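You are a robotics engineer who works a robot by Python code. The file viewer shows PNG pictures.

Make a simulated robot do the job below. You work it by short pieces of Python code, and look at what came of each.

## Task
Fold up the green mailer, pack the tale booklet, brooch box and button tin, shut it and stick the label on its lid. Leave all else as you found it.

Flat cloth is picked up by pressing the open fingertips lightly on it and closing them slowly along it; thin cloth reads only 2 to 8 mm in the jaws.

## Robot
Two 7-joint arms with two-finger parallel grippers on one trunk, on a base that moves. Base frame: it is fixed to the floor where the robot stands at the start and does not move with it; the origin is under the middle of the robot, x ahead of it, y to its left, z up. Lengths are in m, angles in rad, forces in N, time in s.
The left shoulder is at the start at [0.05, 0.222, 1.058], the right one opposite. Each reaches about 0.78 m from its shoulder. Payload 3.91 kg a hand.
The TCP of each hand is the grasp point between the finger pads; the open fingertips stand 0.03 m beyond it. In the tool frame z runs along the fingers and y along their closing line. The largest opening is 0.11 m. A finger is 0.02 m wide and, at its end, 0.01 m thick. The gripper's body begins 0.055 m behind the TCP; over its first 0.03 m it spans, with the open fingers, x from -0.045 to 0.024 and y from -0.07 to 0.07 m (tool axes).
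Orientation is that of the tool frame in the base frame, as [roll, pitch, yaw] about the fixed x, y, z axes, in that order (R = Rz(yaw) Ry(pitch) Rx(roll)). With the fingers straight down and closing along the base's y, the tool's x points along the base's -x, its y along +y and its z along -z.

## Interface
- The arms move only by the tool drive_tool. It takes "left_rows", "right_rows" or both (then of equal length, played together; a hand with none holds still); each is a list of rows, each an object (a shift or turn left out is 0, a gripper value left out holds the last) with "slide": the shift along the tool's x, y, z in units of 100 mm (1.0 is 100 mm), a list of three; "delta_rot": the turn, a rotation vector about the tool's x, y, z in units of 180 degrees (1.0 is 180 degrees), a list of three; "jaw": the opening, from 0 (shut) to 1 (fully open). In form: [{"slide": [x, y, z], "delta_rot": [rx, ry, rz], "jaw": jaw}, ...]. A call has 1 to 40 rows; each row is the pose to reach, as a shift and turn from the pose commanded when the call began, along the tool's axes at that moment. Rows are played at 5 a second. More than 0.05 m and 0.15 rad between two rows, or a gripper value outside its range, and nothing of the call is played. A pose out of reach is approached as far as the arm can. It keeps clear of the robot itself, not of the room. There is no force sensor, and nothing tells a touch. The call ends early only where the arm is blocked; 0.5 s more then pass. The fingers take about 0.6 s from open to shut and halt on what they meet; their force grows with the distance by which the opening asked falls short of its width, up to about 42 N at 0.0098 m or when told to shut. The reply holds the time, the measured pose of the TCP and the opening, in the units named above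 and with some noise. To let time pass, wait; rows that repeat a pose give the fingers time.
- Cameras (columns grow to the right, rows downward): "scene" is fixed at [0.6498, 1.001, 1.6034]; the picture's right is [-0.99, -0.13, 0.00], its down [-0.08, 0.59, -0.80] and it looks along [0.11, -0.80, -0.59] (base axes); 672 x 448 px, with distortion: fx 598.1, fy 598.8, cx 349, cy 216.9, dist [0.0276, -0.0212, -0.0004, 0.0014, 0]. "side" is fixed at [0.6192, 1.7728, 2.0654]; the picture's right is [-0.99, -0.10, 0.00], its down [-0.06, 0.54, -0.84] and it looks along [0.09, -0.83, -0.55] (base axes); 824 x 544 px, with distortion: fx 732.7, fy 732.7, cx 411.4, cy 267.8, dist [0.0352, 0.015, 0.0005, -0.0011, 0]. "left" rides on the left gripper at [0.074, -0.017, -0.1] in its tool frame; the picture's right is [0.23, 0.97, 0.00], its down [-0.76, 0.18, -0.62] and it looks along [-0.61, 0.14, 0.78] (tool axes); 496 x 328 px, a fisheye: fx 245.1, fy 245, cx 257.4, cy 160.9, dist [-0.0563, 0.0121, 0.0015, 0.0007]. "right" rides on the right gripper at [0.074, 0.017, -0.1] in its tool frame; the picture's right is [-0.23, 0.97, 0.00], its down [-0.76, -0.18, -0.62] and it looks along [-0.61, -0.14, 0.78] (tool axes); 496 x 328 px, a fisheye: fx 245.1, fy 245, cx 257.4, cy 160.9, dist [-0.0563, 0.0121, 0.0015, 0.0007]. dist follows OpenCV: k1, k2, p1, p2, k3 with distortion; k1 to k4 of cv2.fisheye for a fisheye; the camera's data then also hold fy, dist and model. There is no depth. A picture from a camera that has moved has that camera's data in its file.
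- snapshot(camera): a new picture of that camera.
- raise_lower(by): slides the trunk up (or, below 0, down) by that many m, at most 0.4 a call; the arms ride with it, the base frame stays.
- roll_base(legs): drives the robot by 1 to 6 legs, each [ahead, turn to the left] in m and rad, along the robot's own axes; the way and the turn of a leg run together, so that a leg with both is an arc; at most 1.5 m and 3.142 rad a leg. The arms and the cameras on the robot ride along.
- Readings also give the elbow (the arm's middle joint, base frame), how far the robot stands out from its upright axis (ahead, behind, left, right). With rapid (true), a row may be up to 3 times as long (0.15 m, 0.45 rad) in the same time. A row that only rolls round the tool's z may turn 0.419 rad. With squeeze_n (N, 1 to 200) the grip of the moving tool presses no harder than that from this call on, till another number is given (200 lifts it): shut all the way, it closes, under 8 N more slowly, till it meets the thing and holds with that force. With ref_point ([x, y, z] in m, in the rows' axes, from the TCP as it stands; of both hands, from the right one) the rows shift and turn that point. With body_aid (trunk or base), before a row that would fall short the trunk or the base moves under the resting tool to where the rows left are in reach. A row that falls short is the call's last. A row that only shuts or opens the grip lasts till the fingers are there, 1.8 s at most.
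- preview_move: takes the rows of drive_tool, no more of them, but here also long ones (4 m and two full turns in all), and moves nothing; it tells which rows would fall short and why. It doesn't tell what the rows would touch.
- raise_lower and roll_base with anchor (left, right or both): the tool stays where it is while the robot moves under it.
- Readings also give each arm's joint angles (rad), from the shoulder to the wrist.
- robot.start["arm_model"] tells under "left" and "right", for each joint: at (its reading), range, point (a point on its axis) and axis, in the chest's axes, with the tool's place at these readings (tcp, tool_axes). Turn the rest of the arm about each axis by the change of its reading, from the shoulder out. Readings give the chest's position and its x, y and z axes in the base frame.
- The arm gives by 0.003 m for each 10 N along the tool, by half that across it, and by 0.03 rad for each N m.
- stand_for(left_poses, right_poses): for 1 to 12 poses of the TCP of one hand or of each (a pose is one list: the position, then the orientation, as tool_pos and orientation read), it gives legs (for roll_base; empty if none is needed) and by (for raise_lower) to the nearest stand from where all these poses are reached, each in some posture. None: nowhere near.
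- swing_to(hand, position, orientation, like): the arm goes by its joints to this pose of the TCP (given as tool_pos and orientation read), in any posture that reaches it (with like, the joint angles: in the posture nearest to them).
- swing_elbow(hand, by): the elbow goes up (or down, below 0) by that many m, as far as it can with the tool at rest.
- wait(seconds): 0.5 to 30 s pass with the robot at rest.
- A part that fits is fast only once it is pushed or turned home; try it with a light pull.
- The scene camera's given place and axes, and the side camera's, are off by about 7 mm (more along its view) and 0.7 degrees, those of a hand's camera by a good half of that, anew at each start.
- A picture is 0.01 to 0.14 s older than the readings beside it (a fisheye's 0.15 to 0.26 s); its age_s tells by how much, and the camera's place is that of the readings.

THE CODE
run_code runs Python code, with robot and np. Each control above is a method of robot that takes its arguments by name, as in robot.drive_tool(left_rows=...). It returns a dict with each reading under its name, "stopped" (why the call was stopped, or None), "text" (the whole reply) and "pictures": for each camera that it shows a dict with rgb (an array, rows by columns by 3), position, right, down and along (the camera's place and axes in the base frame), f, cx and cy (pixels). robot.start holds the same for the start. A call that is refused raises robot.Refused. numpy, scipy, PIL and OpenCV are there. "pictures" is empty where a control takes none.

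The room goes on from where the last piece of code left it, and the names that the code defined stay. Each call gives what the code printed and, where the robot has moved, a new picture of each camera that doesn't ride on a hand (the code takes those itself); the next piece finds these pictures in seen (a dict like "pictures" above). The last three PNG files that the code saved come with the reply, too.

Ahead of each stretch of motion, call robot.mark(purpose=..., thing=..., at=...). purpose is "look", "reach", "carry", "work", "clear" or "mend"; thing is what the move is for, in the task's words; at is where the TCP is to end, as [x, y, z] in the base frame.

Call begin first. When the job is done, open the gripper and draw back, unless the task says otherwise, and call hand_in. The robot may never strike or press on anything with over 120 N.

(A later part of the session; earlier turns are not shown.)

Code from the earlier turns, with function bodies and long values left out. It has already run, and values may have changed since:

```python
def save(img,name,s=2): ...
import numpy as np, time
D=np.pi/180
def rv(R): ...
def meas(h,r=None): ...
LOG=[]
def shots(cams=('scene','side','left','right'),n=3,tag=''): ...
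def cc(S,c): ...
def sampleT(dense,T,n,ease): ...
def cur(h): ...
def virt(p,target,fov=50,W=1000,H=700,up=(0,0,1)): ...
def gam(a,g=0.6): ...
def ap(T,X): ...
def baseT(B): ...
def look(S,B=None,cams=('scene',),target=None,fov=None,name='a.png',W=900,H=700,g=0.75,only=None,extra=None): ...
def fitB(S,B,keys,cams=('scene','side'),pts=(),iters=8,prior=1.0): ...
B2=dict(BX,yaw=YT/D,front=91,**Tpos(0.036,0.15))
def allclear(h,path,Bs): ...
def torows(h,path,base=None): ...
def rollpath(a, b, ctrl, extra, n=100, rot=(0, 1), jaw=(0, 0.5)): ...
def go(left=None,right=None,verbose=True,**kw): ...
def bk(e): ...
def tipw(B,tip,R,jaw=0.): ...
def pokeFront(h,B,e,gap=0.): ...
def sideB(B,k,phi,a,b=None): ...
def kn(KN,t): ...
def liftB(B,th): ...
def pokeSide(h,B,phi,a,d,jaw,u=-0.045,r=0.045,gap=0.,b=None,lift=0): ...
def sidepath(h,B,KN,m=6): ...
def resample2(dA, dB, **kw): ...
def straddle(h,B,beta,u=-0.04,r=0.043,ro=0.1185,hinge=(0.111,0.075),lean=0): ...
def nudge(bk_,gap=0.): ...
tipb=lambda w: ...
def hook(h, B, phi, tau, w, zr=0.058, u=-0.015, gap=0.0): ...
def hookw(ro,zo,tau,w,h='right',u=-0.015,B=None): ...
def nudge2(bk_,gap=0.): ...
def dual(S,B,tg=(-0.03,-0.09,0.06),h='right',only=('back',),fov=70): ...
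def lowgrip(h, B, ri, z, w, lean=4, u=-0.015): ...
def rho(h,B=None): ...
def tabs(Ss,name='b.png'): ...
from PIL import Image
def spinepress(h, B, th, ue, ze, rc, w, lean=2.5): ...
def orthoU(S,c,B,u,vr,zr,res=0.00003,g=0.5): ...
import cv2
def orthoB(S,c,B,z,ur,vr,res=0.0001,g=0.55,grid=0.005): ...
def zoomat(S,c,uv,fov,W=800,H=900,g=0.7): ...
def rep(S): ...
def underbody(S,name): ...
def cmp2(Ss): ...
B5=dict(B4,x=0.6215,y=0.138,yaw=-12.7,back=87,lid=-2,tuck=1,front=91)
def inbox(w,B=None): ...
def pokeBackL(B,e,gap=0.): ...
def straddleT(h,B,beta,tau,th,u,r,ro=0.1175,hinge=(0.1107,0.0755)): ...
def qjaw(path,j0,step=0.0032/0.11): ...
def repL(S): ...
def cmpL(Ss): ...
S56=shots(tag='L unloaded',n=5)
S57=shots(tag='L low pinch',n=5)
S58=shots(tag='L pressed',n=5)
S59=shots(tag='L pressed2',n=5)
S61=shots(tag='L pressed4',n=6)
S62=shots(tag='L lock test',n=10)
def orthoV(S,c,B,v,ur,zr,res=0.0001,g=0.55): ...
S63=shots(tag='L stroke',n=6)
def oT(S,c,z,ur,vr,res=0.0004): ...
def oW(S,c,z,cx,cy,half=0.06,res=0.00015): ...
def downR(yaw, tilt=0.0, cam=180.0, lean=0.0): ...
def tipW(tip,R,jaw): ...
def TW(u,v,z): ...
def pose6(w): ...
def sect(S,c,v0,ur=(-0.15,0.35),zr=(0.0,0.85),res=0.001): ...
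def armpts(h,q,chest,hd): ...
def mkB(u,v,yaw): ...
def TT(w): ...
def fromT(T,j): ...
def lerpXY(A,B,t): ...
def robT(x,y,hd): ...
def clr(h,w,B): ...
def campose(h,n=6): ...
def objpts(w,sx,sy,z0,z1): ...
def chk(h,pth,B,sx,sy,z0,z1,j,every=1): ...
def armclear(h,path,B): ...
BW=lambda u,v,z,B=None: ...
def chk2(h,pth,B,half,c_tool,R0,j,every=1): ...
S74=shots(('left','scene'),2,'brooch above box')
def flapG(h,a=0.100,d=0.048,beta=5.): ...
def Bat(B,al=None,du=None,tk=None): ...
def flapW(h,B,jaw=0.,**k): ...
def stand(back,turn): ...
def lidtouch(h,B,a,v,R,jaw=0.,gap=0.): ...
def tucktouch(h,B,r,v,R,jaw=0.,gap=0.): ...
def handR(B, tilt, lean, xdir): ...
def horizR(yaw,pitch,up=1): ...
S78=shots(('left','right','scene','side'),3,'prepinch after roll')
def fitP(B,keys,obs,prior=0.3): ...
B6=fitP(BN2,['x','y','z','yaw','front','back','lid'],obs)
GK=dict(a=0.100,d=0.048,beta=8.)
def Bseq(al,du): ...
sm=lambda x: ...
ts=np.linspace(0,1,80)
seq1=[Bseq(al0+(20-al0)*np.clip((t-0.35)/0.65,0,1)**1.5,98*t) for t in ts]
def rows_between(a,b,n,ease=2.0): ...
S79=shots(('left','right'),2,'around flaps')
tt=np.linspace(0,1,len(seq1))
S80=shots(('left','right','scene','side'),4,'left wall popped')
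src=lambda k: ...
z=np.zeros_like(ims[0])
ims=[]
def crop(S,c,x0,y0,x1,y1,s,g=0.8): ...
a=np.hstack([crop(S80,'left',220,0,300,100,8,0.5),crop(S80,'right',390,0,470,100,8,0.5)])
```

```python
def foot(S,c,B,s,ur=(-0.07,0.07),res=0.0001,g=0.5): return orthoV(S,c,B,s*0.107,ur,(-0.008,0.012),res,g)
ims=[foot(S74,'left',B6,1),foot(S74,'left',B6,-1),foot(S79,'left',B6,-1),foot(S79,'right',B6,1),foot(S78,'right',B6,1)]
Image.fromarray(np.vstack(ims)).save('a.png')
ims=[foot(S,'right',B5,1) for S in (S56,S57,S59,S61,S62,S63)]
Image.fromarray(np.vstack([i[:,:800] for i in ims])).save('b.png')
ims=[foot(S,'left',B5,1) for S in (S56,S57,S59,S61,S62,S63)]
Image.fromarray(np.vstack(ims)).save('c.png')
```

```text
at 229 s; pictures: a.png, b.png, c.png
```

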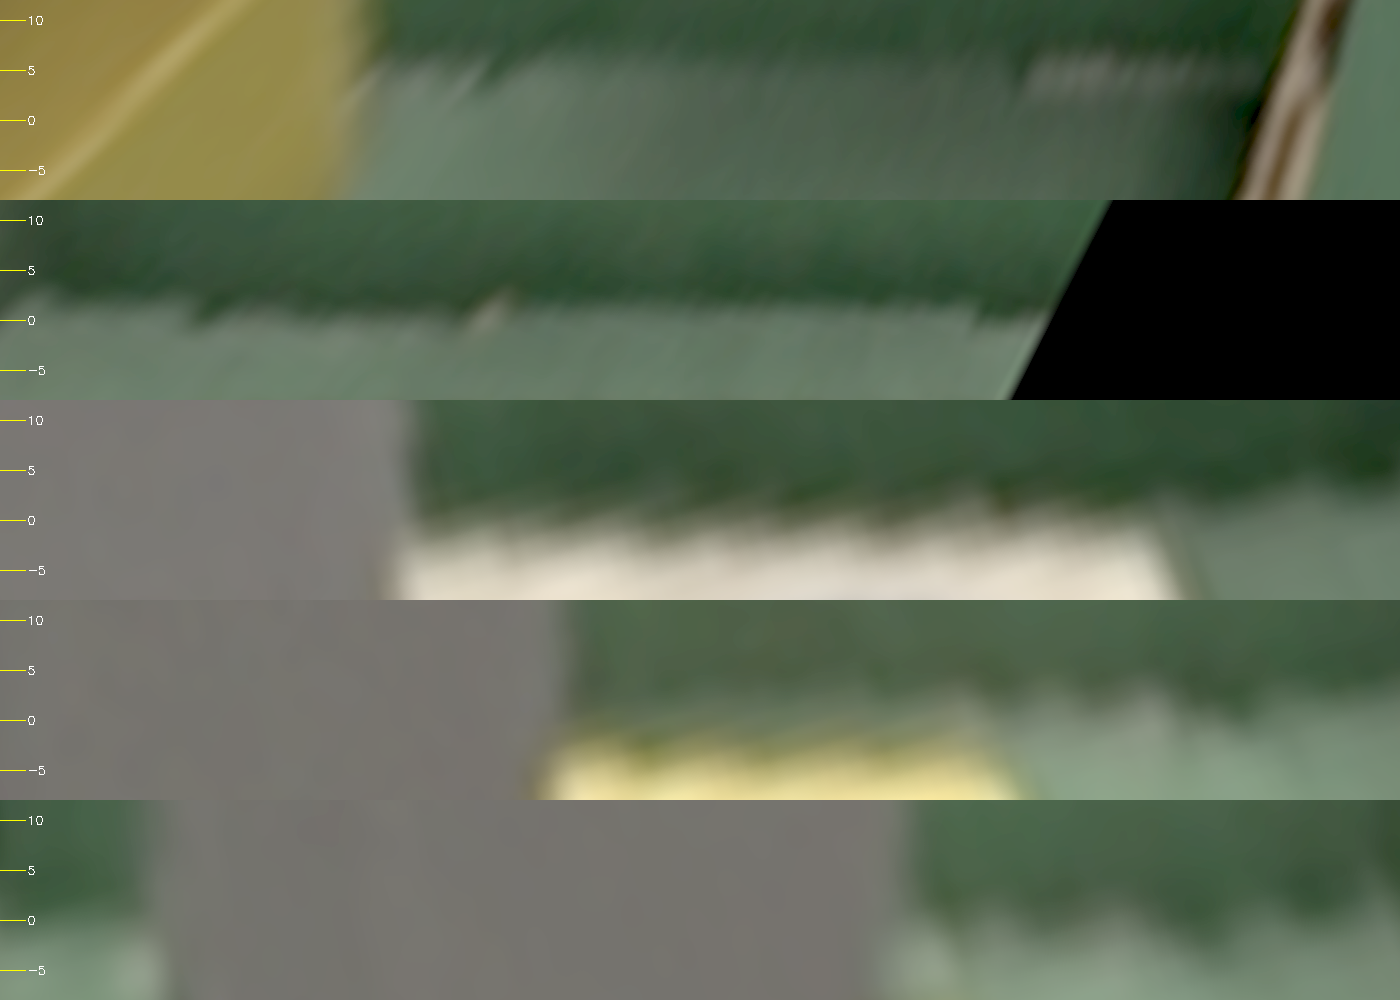

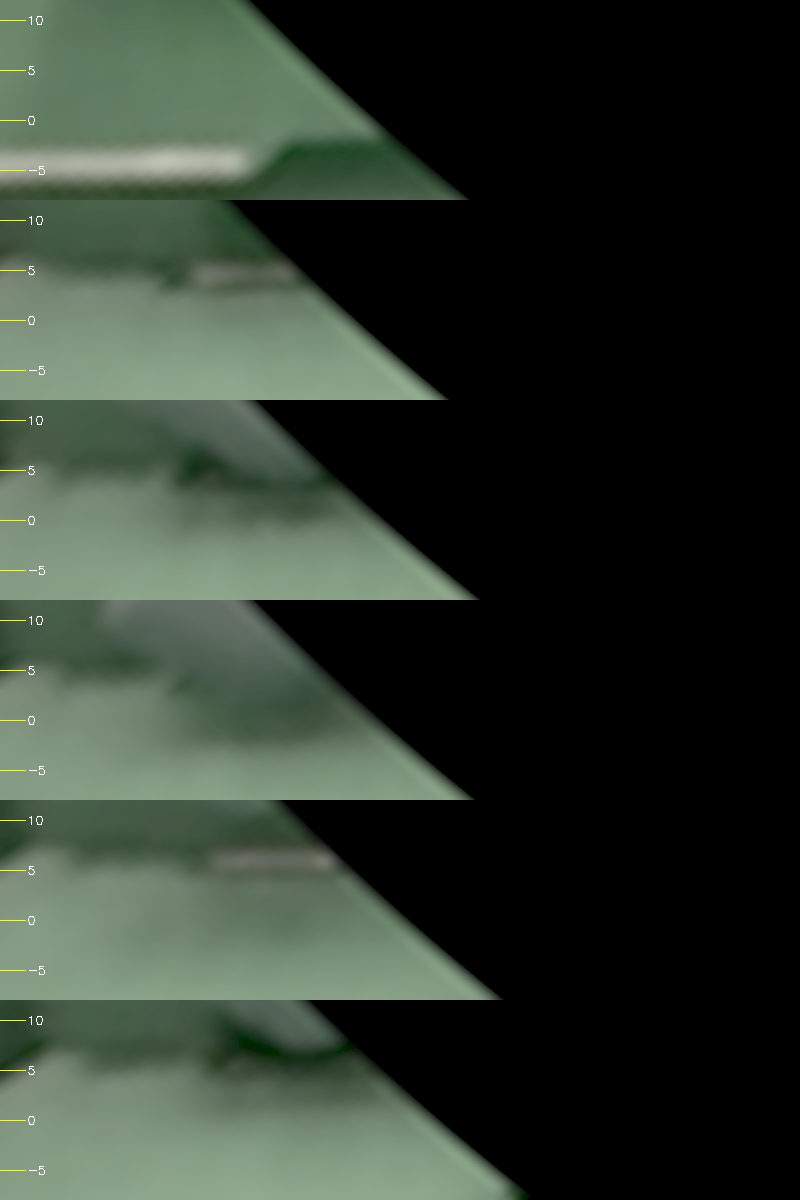

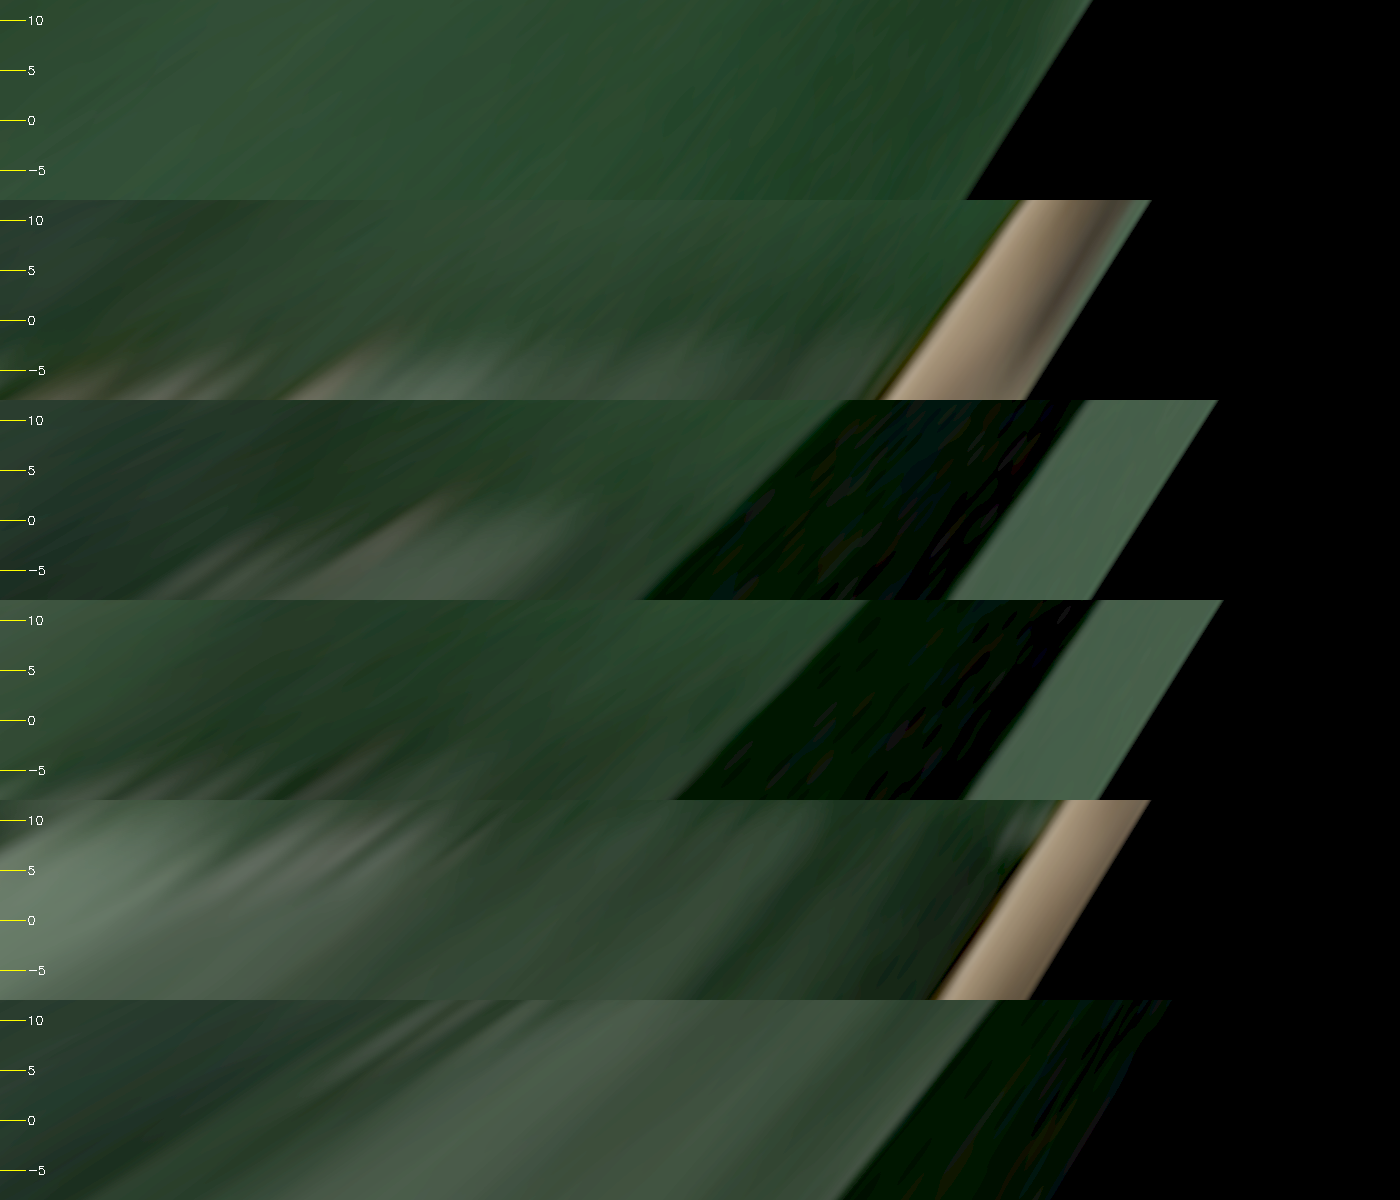

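```python
idx=list(range(35,50))+[51,58,63,64,66]
ims=[]
for i in idx:
    S=LOG[i]; Bq=B2 if i<58 else B5
    im=orthoV(S,'left',Bq,-0.107,(0.0,0.075),(-0.008,0.012),0.00015,0.5) if 'left' in S else np.zeros((134,500,3),np.uint8)
    im=cv2.resize(im,(500,134)); cv2.putText(im,'%d %s'%(i,S['tag']),(120,16),0,0.55,(255,255,255),1); ims.append(im)
ims+= [np.zeros_like(ims[0])]*(21-len(ims))
Image.fromarray(np.hstack([np.vstack(ims[k*7:k*7+7]) for k in range(3)])).save('a.png')
ims=[]
for i in (42,44,45,46,47,48,49,51,58,63,64,66):
    S=LOG[i]; im=orthoU(S,'right',B2,-0.069,(0.094,0.126),(0.055,0.088),0.00009); cv2.putText(im,'%d %s'%(i,S['tag']),(60,350),0,0.6,(255,255,255),1); ims.append(im)
Image.fromarray(np.vstack([np.hstack(ims[k*4:k*4+4]) for k in range(3)])).save('b.png')
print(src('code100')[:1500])
```

```text
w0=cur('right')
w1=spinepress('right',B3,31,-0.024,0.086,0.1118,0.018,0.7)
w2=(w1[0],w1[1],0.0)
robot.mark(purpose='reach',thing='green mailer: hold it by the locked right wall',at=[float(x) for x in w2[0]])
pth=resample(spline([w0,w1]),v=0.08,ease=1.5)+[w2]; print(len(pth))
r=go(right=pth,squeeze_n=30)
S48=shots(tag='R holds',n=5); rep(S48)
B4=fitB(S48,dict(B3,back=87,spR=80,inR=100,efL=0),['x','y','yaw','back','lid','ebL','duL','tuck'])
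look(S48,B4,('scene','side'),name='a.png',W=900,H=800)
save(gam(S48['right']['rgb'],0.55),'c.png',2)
at 229 s; pictures: a.png, b.png
```

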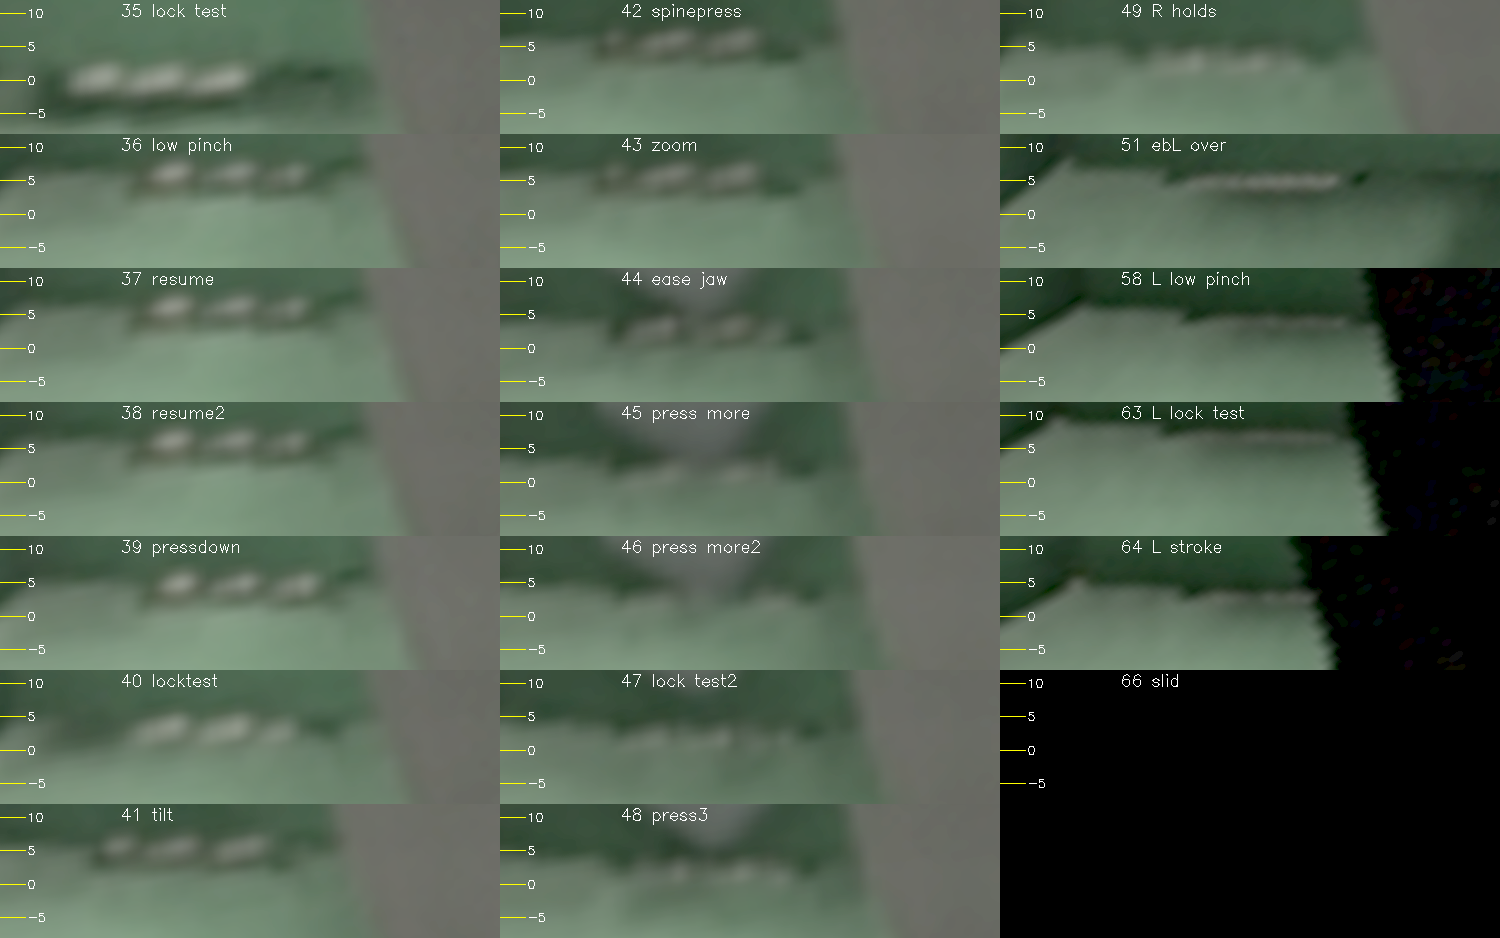

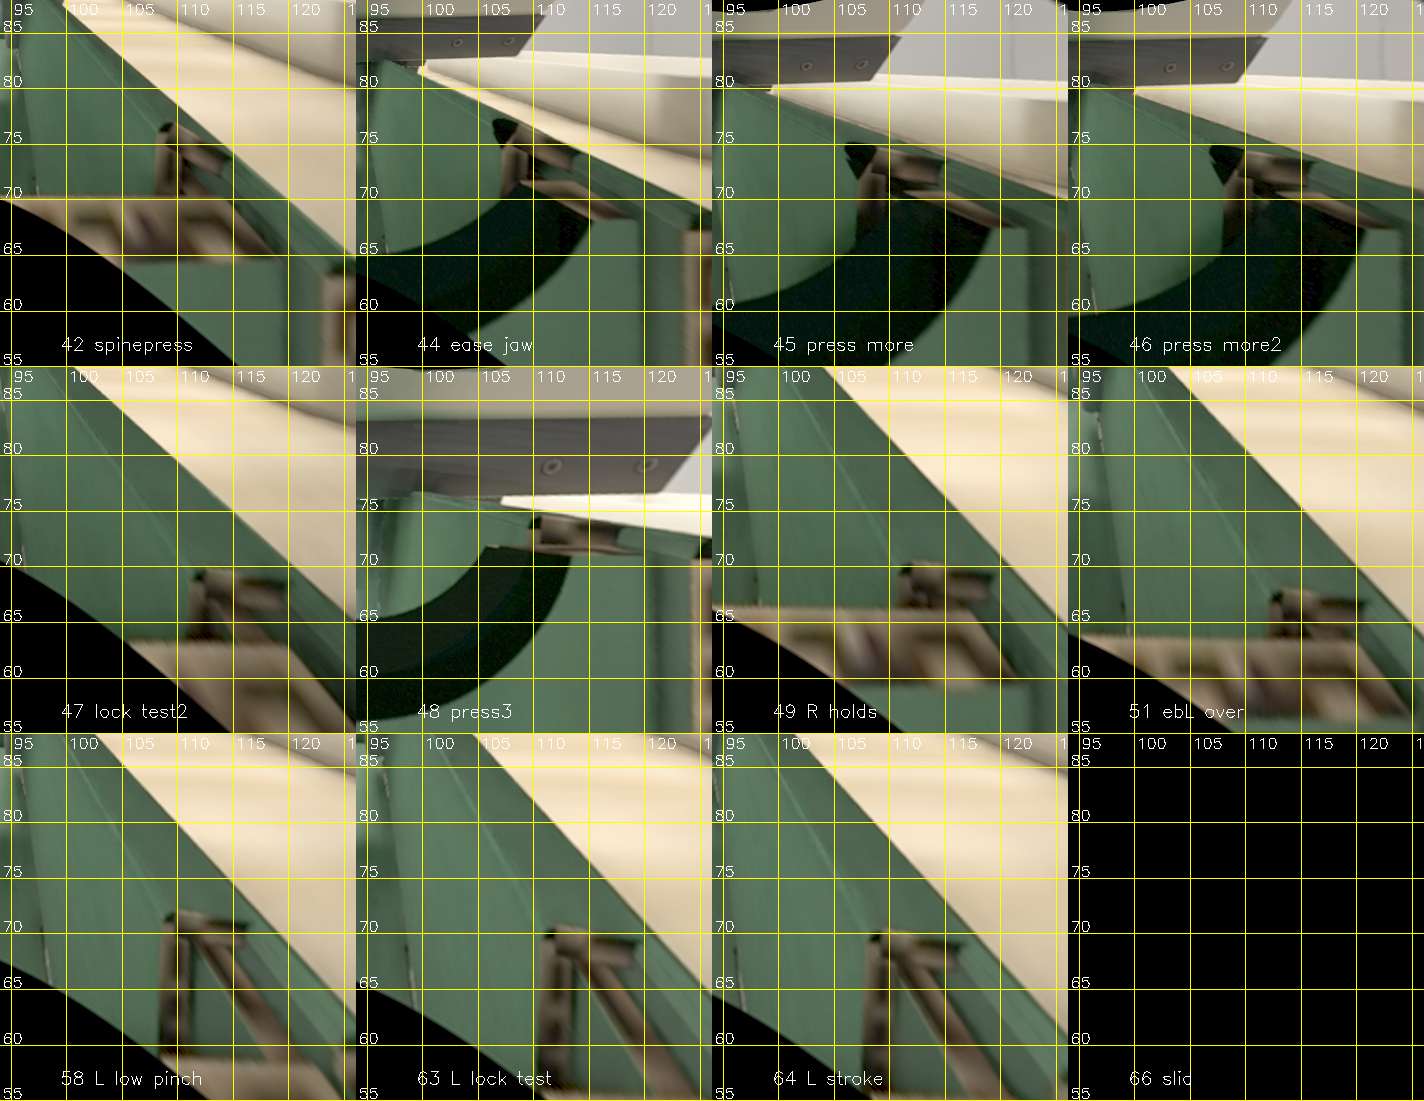

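```python
for h,idx,Bq in(('right',(41,42,44,45,46,47,48,49),B2),('left',(56,57,58,59,60,61,62,63,64),B5)):
    Tq=np.linalg.inv(baseT(Bq))
    for i in idx:
        S=LOG[i]; p,R=meas(h,S['st']); pc,Rc=S['cmd'][h]
        e=lambda p,R:(ap(Tq,p+R@np.array([0.024,0,-0.055]))[0]*1e3).round(1)
        w=S['st'][h+'_grip_width']
        tips=[(ap(Tq,p+R@np.array([0.01,s*w/2,0.03]))[0]*1e3).round(1) for s in(1,-1)]
        print(i,S['tag'].ljust(12),'edge',e(p,R),'cmd',e(pc,Rc),'dTCP',(Tq[:3,:3]@(p-pc)*1e3).round(1),'rot',(Tq[:3,:3]@rv(R@Rc.T)/D).round(1),'w',w,'tips',tips)
ims=[]
for i,h in((45,'right'),(46,'right'),(48,'right'),(59,'left'),(60,'left'),(62,'left')):
    ims.append(gam(LOG[i][h]['rgb'],0.55))
Image.fromarray(np.vstack([np.hstack(ims[:3]),np.hstack(ims[3:])])).save('a.png')
```

```text
41 tilt         edge [ -20.2 -110.    81.6] cmd [ -17.  -110.5   79.5] dTCP [-3.5  1.6  1.7] rot [1.1 0.5 0.5] w 0.0089 tips [array([  36.1, -106.7,   16.4]), array([  36.2, -115.6,   16.6])]
42 spinepress   edge [ -18.1 -110.5   80.2] cmd [ -17.  -110.5   64. ] dTCP [-1.3  1.8 15.9] rot [1.9 0.4 0.8] w 0.0083 tips [array([  38.4, -106.3,   15.2]), array([  38.5, -114.6,   15.3])]
44 ease jaw     edge [ -19.4 -111.3   73.6] cmd [ -17. -112.   66.] dTCP [-2.7  1.5  7.1] rot [0.9 0.5 0.3] w 0.012 tips [array([  36.9, -106.8,    8.2]), array([  36.9, -118.8,    8.6])]
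45 press more   edge [ -20.6 -111.4   71.3] cmd [ -17. -113.   59.] dTCP [-3.9  2.4 11.7] rot [1.  0.6 0.3] w 0.0118 tips [array([  35.6, -106.9,    5.8]), array([  35.6, -118.7,    6.1])]
46 press more2  edge [ -18.8 -110.5   69.5] cmd [ -15. -113.   54.] dTCP [-4.6  3.4 14.3] rot [0.9 1.3 0.3] w 0.0115 tips [array([  36.5, -106.2,    3.4]), array([  36.6, -117.7,    3.7])]
47 lock test2   edge [ -21.2 -109.5   81.7] cmd [ -19.  -109.5   81. ] dTCP [-2.2 -0.   0.7] rot [ 0.1 -0.  -0.1] w 0.0256 tips [array([ 32.2, -98.5,  13.8]), array([  32.2, -124.1,   14.4])]
48 press3       edge [ -26.8 -110.9   70.1] cmd [ -26.  -113.5   56. ] dTCP [-1.7  3.1 12.7] rot [ 1.1  1.5 -0. ] w 0.0177 tips [array([  32.8, -103.1,    7.8]), array([  32.8, -120.8,    8. ])]
49 R holds      edge [ -24.8 -111.3   86.2] cmd [ -24.  -111.8   86. ] dTCP [-0.8  0.5  0.2] rot [ 0.3  0.1 -0.2] w 0.0094 tips [array([  30.9, -107.3,   20.5]), array([  30.9, -116.7,   20.6])]
56 L rolled     edge [-24.  107.7  96.5] cmd [-18.  113.3  79. ] dTCP [-6.  -8.5 17.5] rot [-2.4  0.  -1.8] w 0.0182 tips [array([ 33.1, 115.2,  31.9]), array([32.6, 97. , 31.8])]
57 L unloaded   edge [-21.9 106.1  95.6] cmd [-21.  106.3  95.5] dTCP [-0.9 -0.4  0. ] rot [-0.3  0.1 -0.1] w 0.0309 tips [array([ 35.2, 121.7,  31.1]), array([34.7, 90.8, 30.6])]
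58 L low pinch  edge [-20.4 111.3  81.4] cmd [-19.  111.2  81. ] dTCP [-1.4 -0.7  0.4] rot [-0.6 -0.  -0.5] w 0.0088 tips [array([ 36.6, 115.7,  16.8]), array([ 36.5, 106.9,  16.7])]
59 L pressed    edge [-19.6 111.4  71.3] cmd [-20.  113.5  57. ] dTCP [-0.1 -2.8 13.5] rot [-0.6  0.8 -0.5] w 0.0124 tips [array([ 37.5, 119.3,   7. ]), array([ 37.4, 106.9,   6.6])]
60 L pressed2   edge [-19.8 111.8  69.9] cmd [-19.  112.5  51. ] dTCP [-1.5 -2.1 17.9] rot [-1.3  1.1 -0.7] w 0.0124 tips [array([ 37.1, 119.7,   5.4]), array([ 36.9, 107.4,   4.9])]
61 L pressed3   edge [-19.4 110.5  69.4] cmd [-19.  112.5  53. ] dTCP [-1.3 -2.8 15.1] rot [-0.4  1.5 -0.7] w 0.0204 tips [array([ 37.1, 123.4,   4.9]), array([ 36.8, 103.1,   3.8])]
62 L pressed4   edge [-19.4 110.3  69.1] cmd [-19. 107.  50.] dTCP [-1.3  2.4 17.7] rot [-0.4  1.6 -0.7] w 0.0204 tips [array([ 36.9, 123.2,   4.5]), array([ 36.7, 102.8,   3.4])]
63 L lock test  edge [-19.1 109.   81.5] cmd [-19.  109.5  83. ] dTCP [-0.2 -0.6 -1.6] rot [-0.2  0.2 -0. ] w 0.0246 tips [array([ 36.5, 122.8,  16. ]), array([36.5, 98.2, 15.4])]
64 L stroke     edge [-18.7 118.   73.2] cmd [-19.  123.5  66. ] dTCP [ 0.4 -6.6  7.3] rot [-1.  -0.1 -0.6] w 0.0251 tips [array([ 37.3, 132.9,   8.2]), array([ 37.1, 107.8,   7.1])]
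at 229 s; pictures: a.png
```

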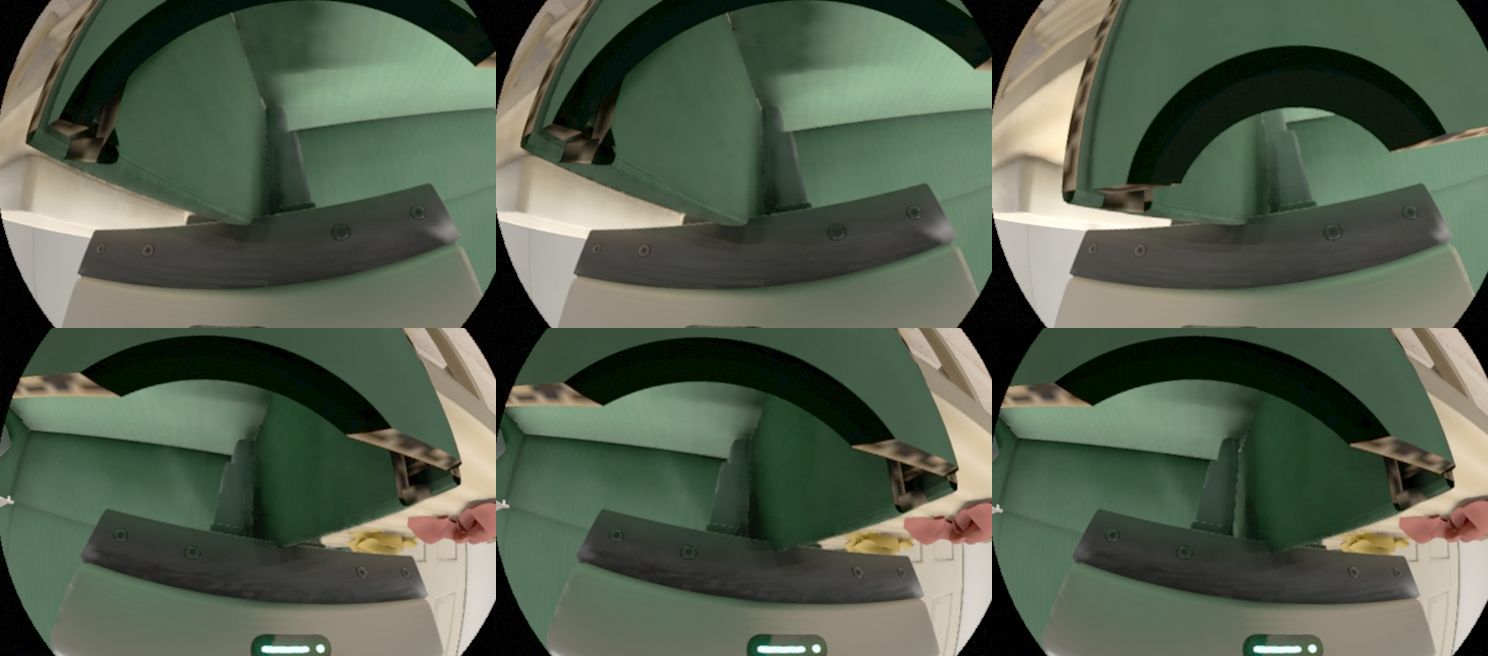

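```python
def zoomfoot(S,h,Bq,s,u=0.035,fov=22,W=500,H=500,g=0.45):
    p=cc(S,h); v=virt(p,ap(baseT(Bq),[u,s*0.108,0.002])[0],fov,W,H,(0,0,1)); im=v['rgb'].astype(float); im=np.clip(im/np.percentile(im,99.5),0,1)**0.7*255; im=im.astype(np.uint8); cv2.putText(im,S['tag']+' '+h,(10,20),0,0.6,(255,0,0),2); return im
ims=[zoomfoot(LOG[i],'left',B5,1) for i in (58,59,61,62,63,64)]
Image.fromarray(np.vstack([np.hstack(ims[:3]),np.hstack(ims[3:])])).save('a.png')
ims=[zoomfoot(LOG[i],'right',B2,-1) for i in (42,45,47,48,49,63)]
Image.fromarray(np.vstack([np.hstack(ims[:3]),np.hstack(ims[3:])])).save('b.png')
ims=[zoomfoot(LOG[i],'right',B5,1,0.055,9) for i in (58,59,62,63,64)]+[zoomfoot(LOG[63],'left',B5,-1,0.055,9)]
Image.fromarray(np.vstack([np.hstack(ims[:3]),np.hstack(ims[3:])])).save('c.png')
```

```text
at 229 s; pictures: a.png, b.png, c.png
```

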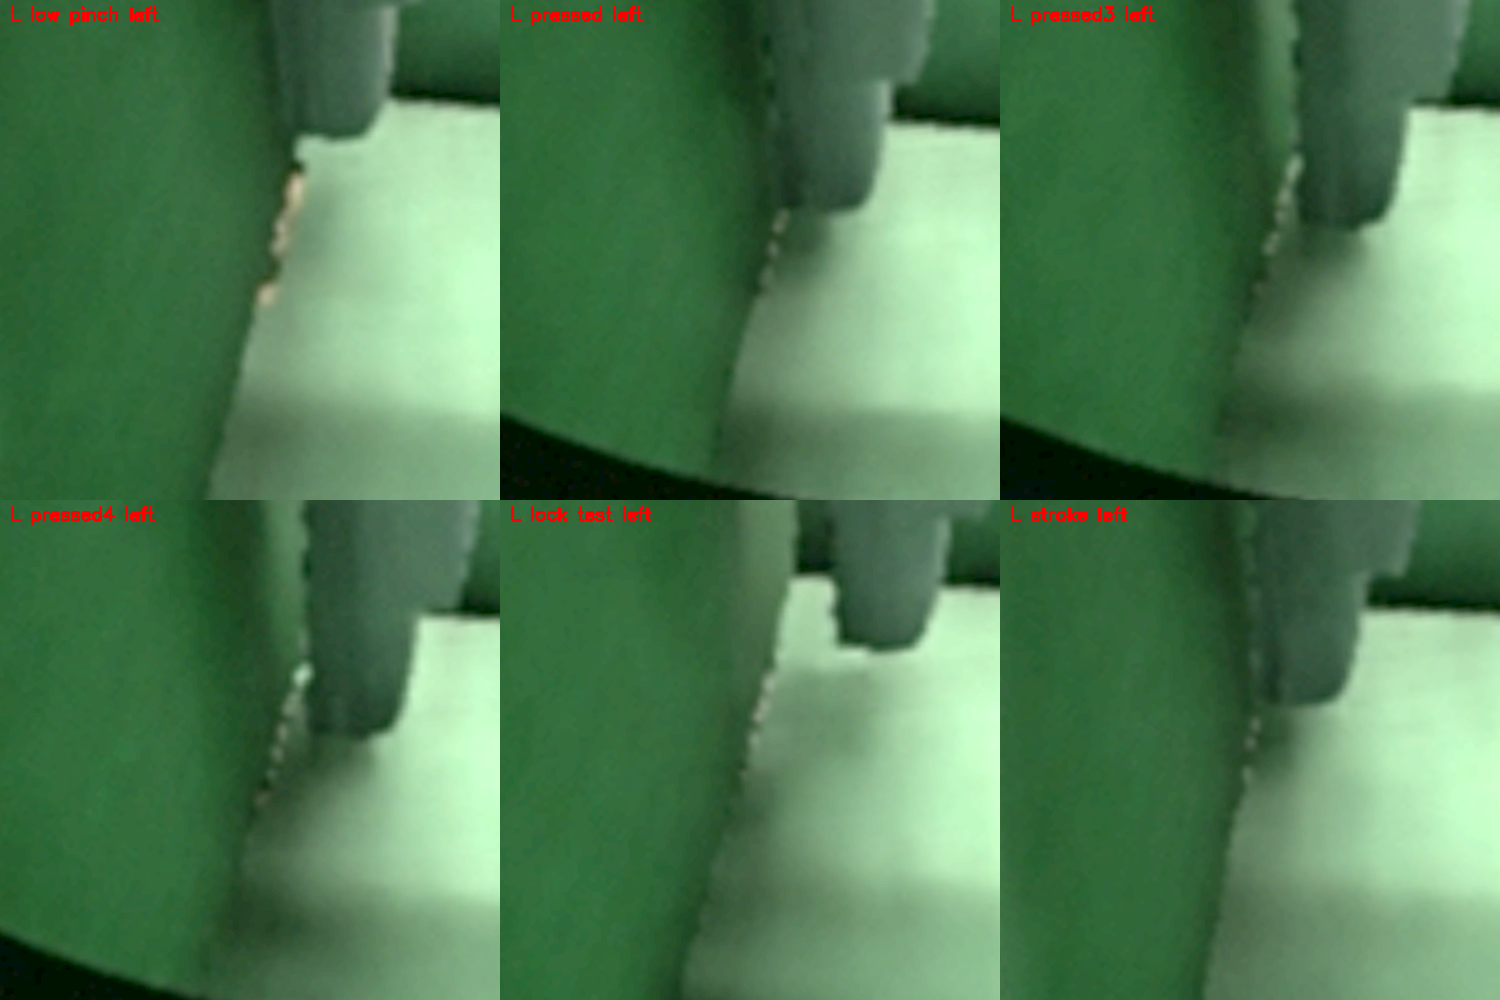

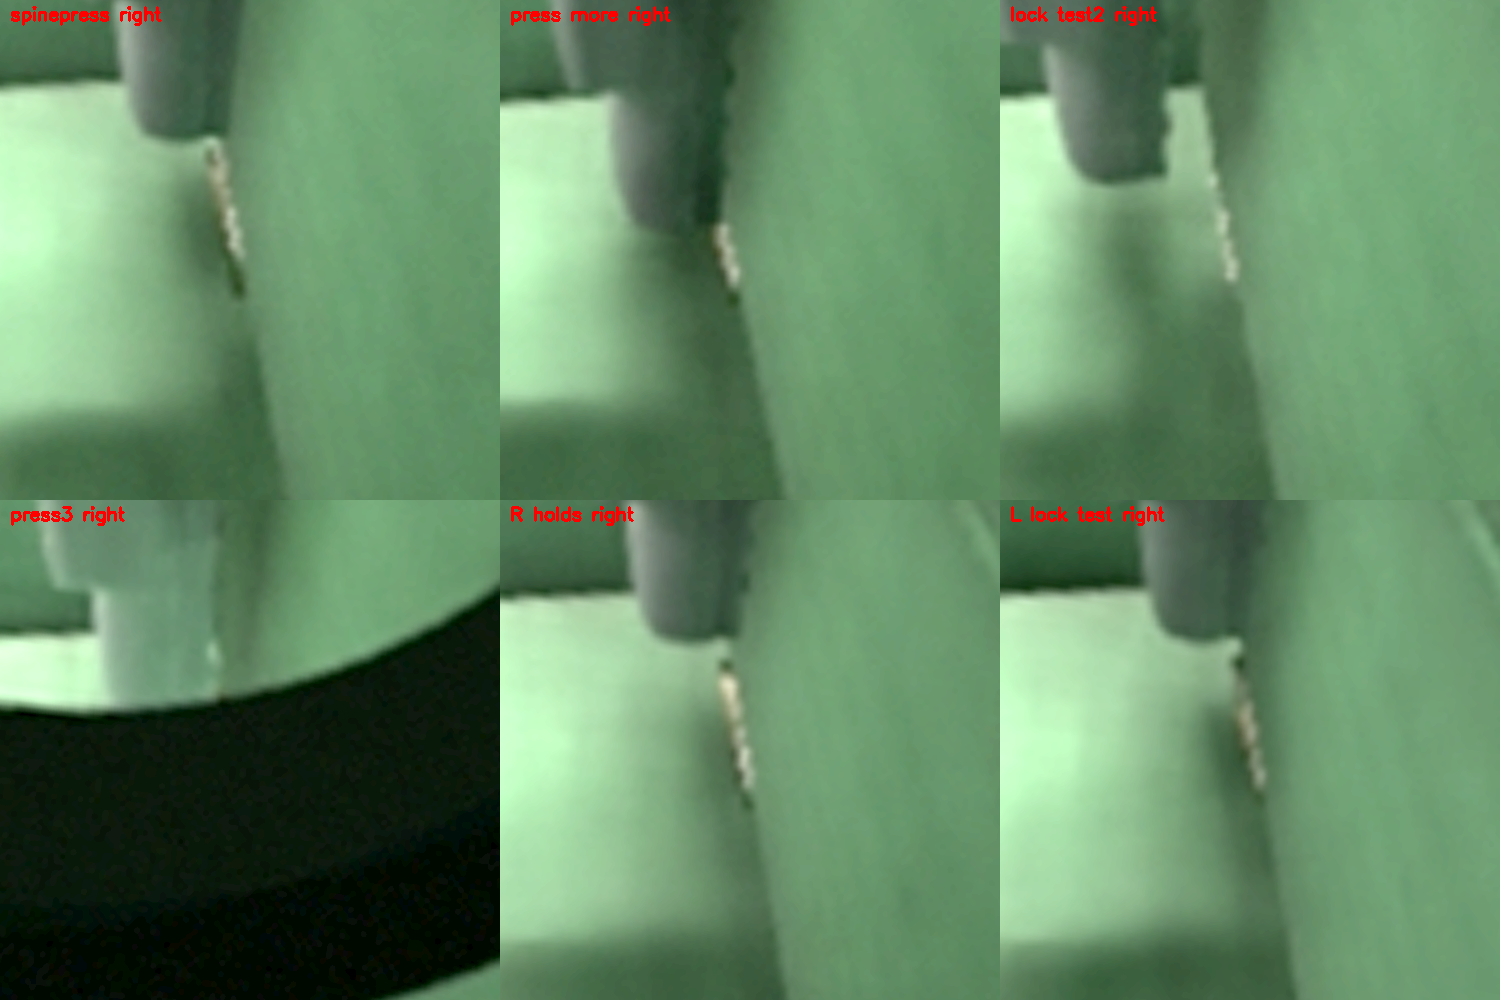

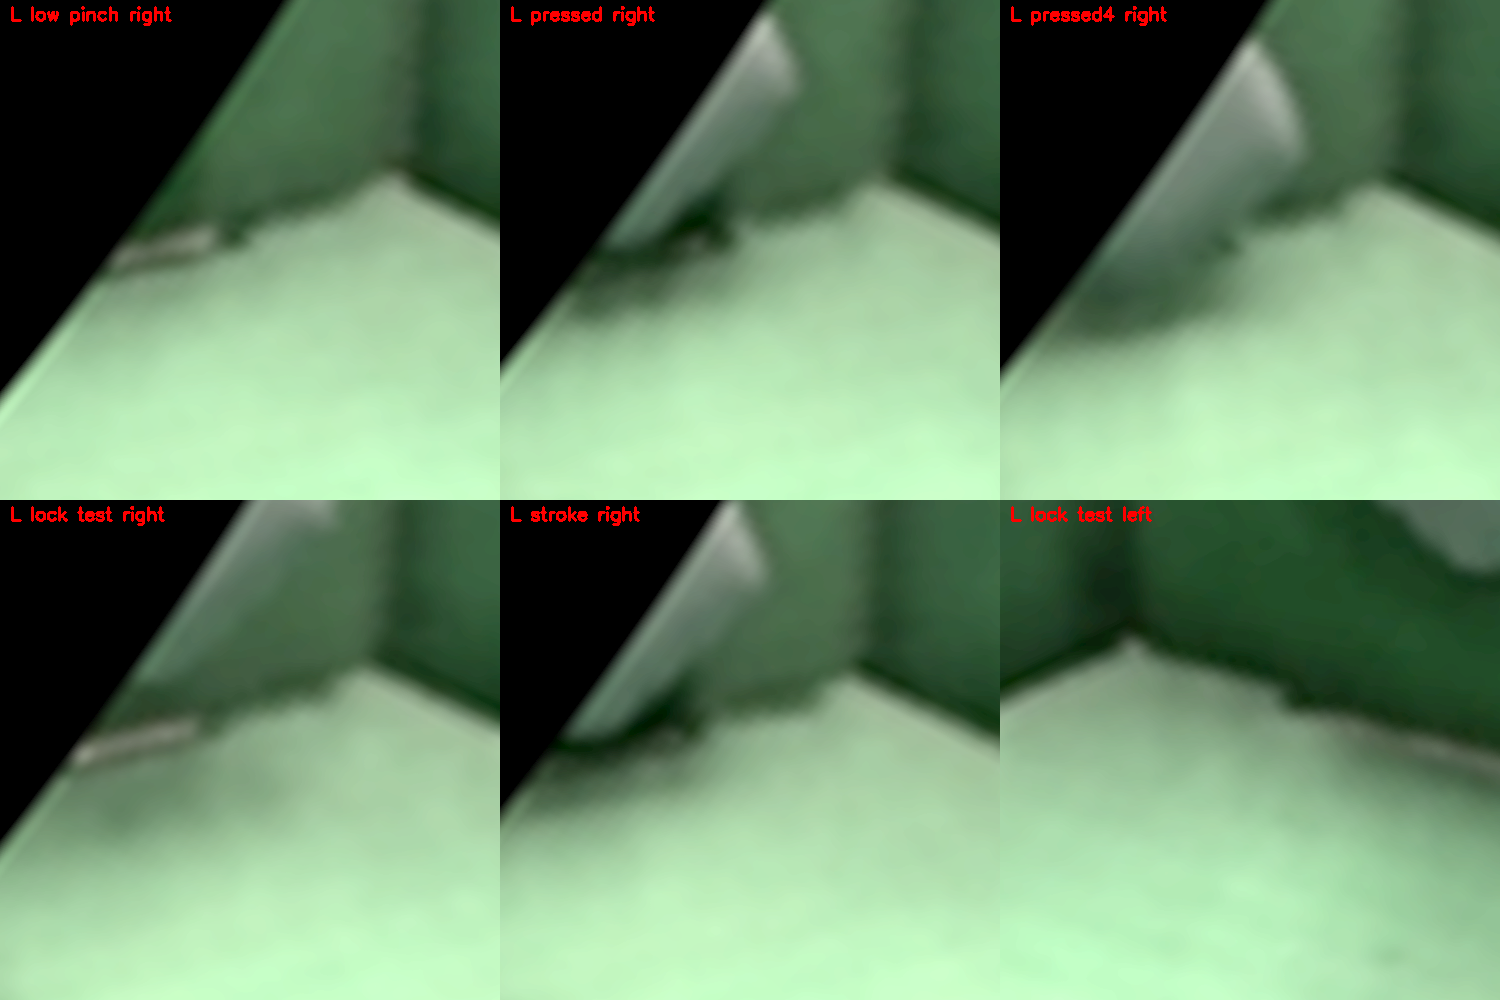

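```python
ims=[orthoB(S,c,B6,0.021,(-0.085,0.085),(-0.12,0.12),0.0004,0.7,0.01) for S,c in((S78,'scene'),(S80,'scene'),(S80,'left'))]
Image.fromarray(np.hstack(ims)).save('a.png')
Bp=dict(seq1[-1],outL=55,spL=50,inL=65)
Bp=fitB(S80,Bp,['x','y','yaw','outL','spL','inL','front'],('scene','side'))
look(S80,Bp,('scene','left'),target=BW(0.0,0.1,0.05),name='b.png',W=800,H=800,g=0.6,only=('outL','spL','inL','base','front','duL','ebL','efL'))
```

```text
{'x': (0.7623, 0.0005), 'y': (-0.0592, 0.0006), 'yaw': (-18.2, 0.4), 'outL': (55.2, 1.3), 'spL': (33.3, 4.4), 'inL': (59.6, 7.4), 'front': (87.7, 14.0)}
at 229 s; pictures: a.png, b.png
```

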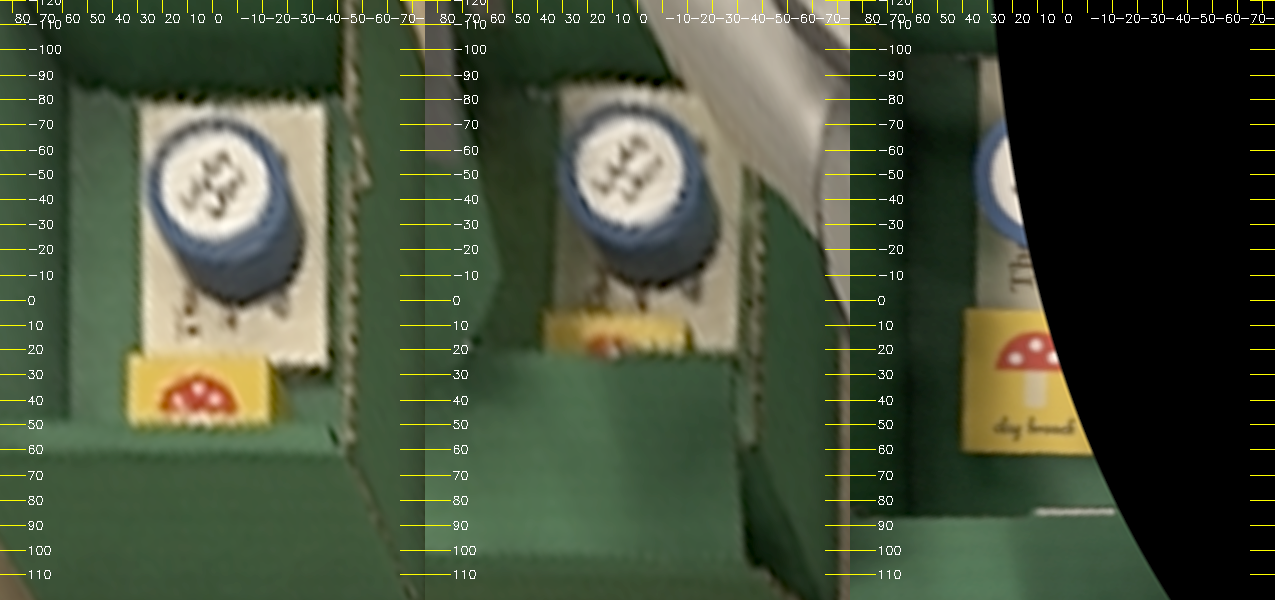

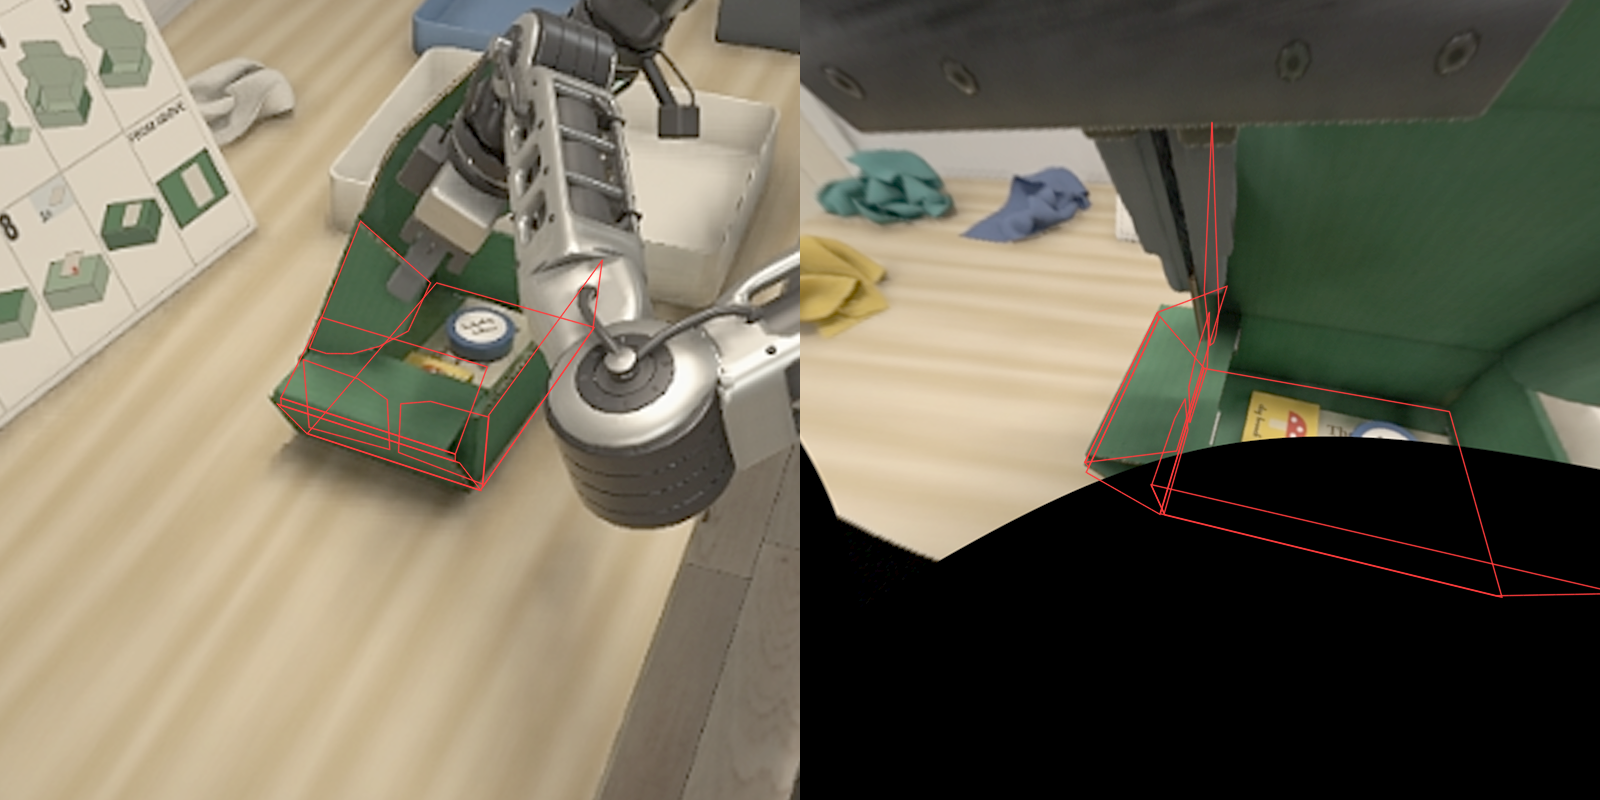

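```python
Bk=dict(B6,back=seq1[-1]['back']); print(Bk['back'])
seqb=[Bat(Bk,20-18*t,98-44*t) for t in ts]
pl=sampleT([flapW('left',B,0.,**GK) for B in seqb],tt,10,2.5); pr=sampleT([flapW('right',B,0.,**GK) for B in seqb],tt,10,2.5)
print(max(np.linalg.norm(rv(b[1]@a[1].T)) for a,b in zip([cur('left')]+pl,pl)))
pl.append((pl[-1][0],pl[-1][1],0.25)); 
robot.mark(purpose='mend',thing='mailer lid: back upright to reach the sprung left wall',at=[float(x) for x in pl[-1][0]])
r=go(left=pl,right=pr)
S81=shots(('left','right','scene','side'),4,'lid back')
BM=dict(seqb[-1],outL=55,spL=50,inL=60)
look(S81,BM,('left','right'),target=BW(0.02,0.04,0.06),fov=70,name='a.png',W=800,H=800,g=0.6)
look(S81,BM,('scene',),target=BW(0.02,0.05,0.09),fov=17,name='b.png',W=1000,H=1000,g=0.6)
```

```text
87.77189569077103
0.10916691667586313
left [0.8356 0.0639 0.9812] err mm [-0.4  1.  -0.2] deg [-0.2  0.1  0. ] grip 0.0271 q [ 1.24  0.71 -1.11  1.53  1.28 -1.62  0.05]
right [ 0.7451 -0.1908  0.9817] err mm [-0.6  1.1  0.3] deg [ 0.1 -0.2 -0. ] grip 0.0023 q [ 1.46  0.39 -1.46  1.48  1.36 -1.49  0.5 ]
t 231.7 base [0.2716, 0.01, -0.288] chest [0.2702, 0.0118, 1.1807] stopped None
at 232 s; pictures: scene, side, a.png, b.png
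```

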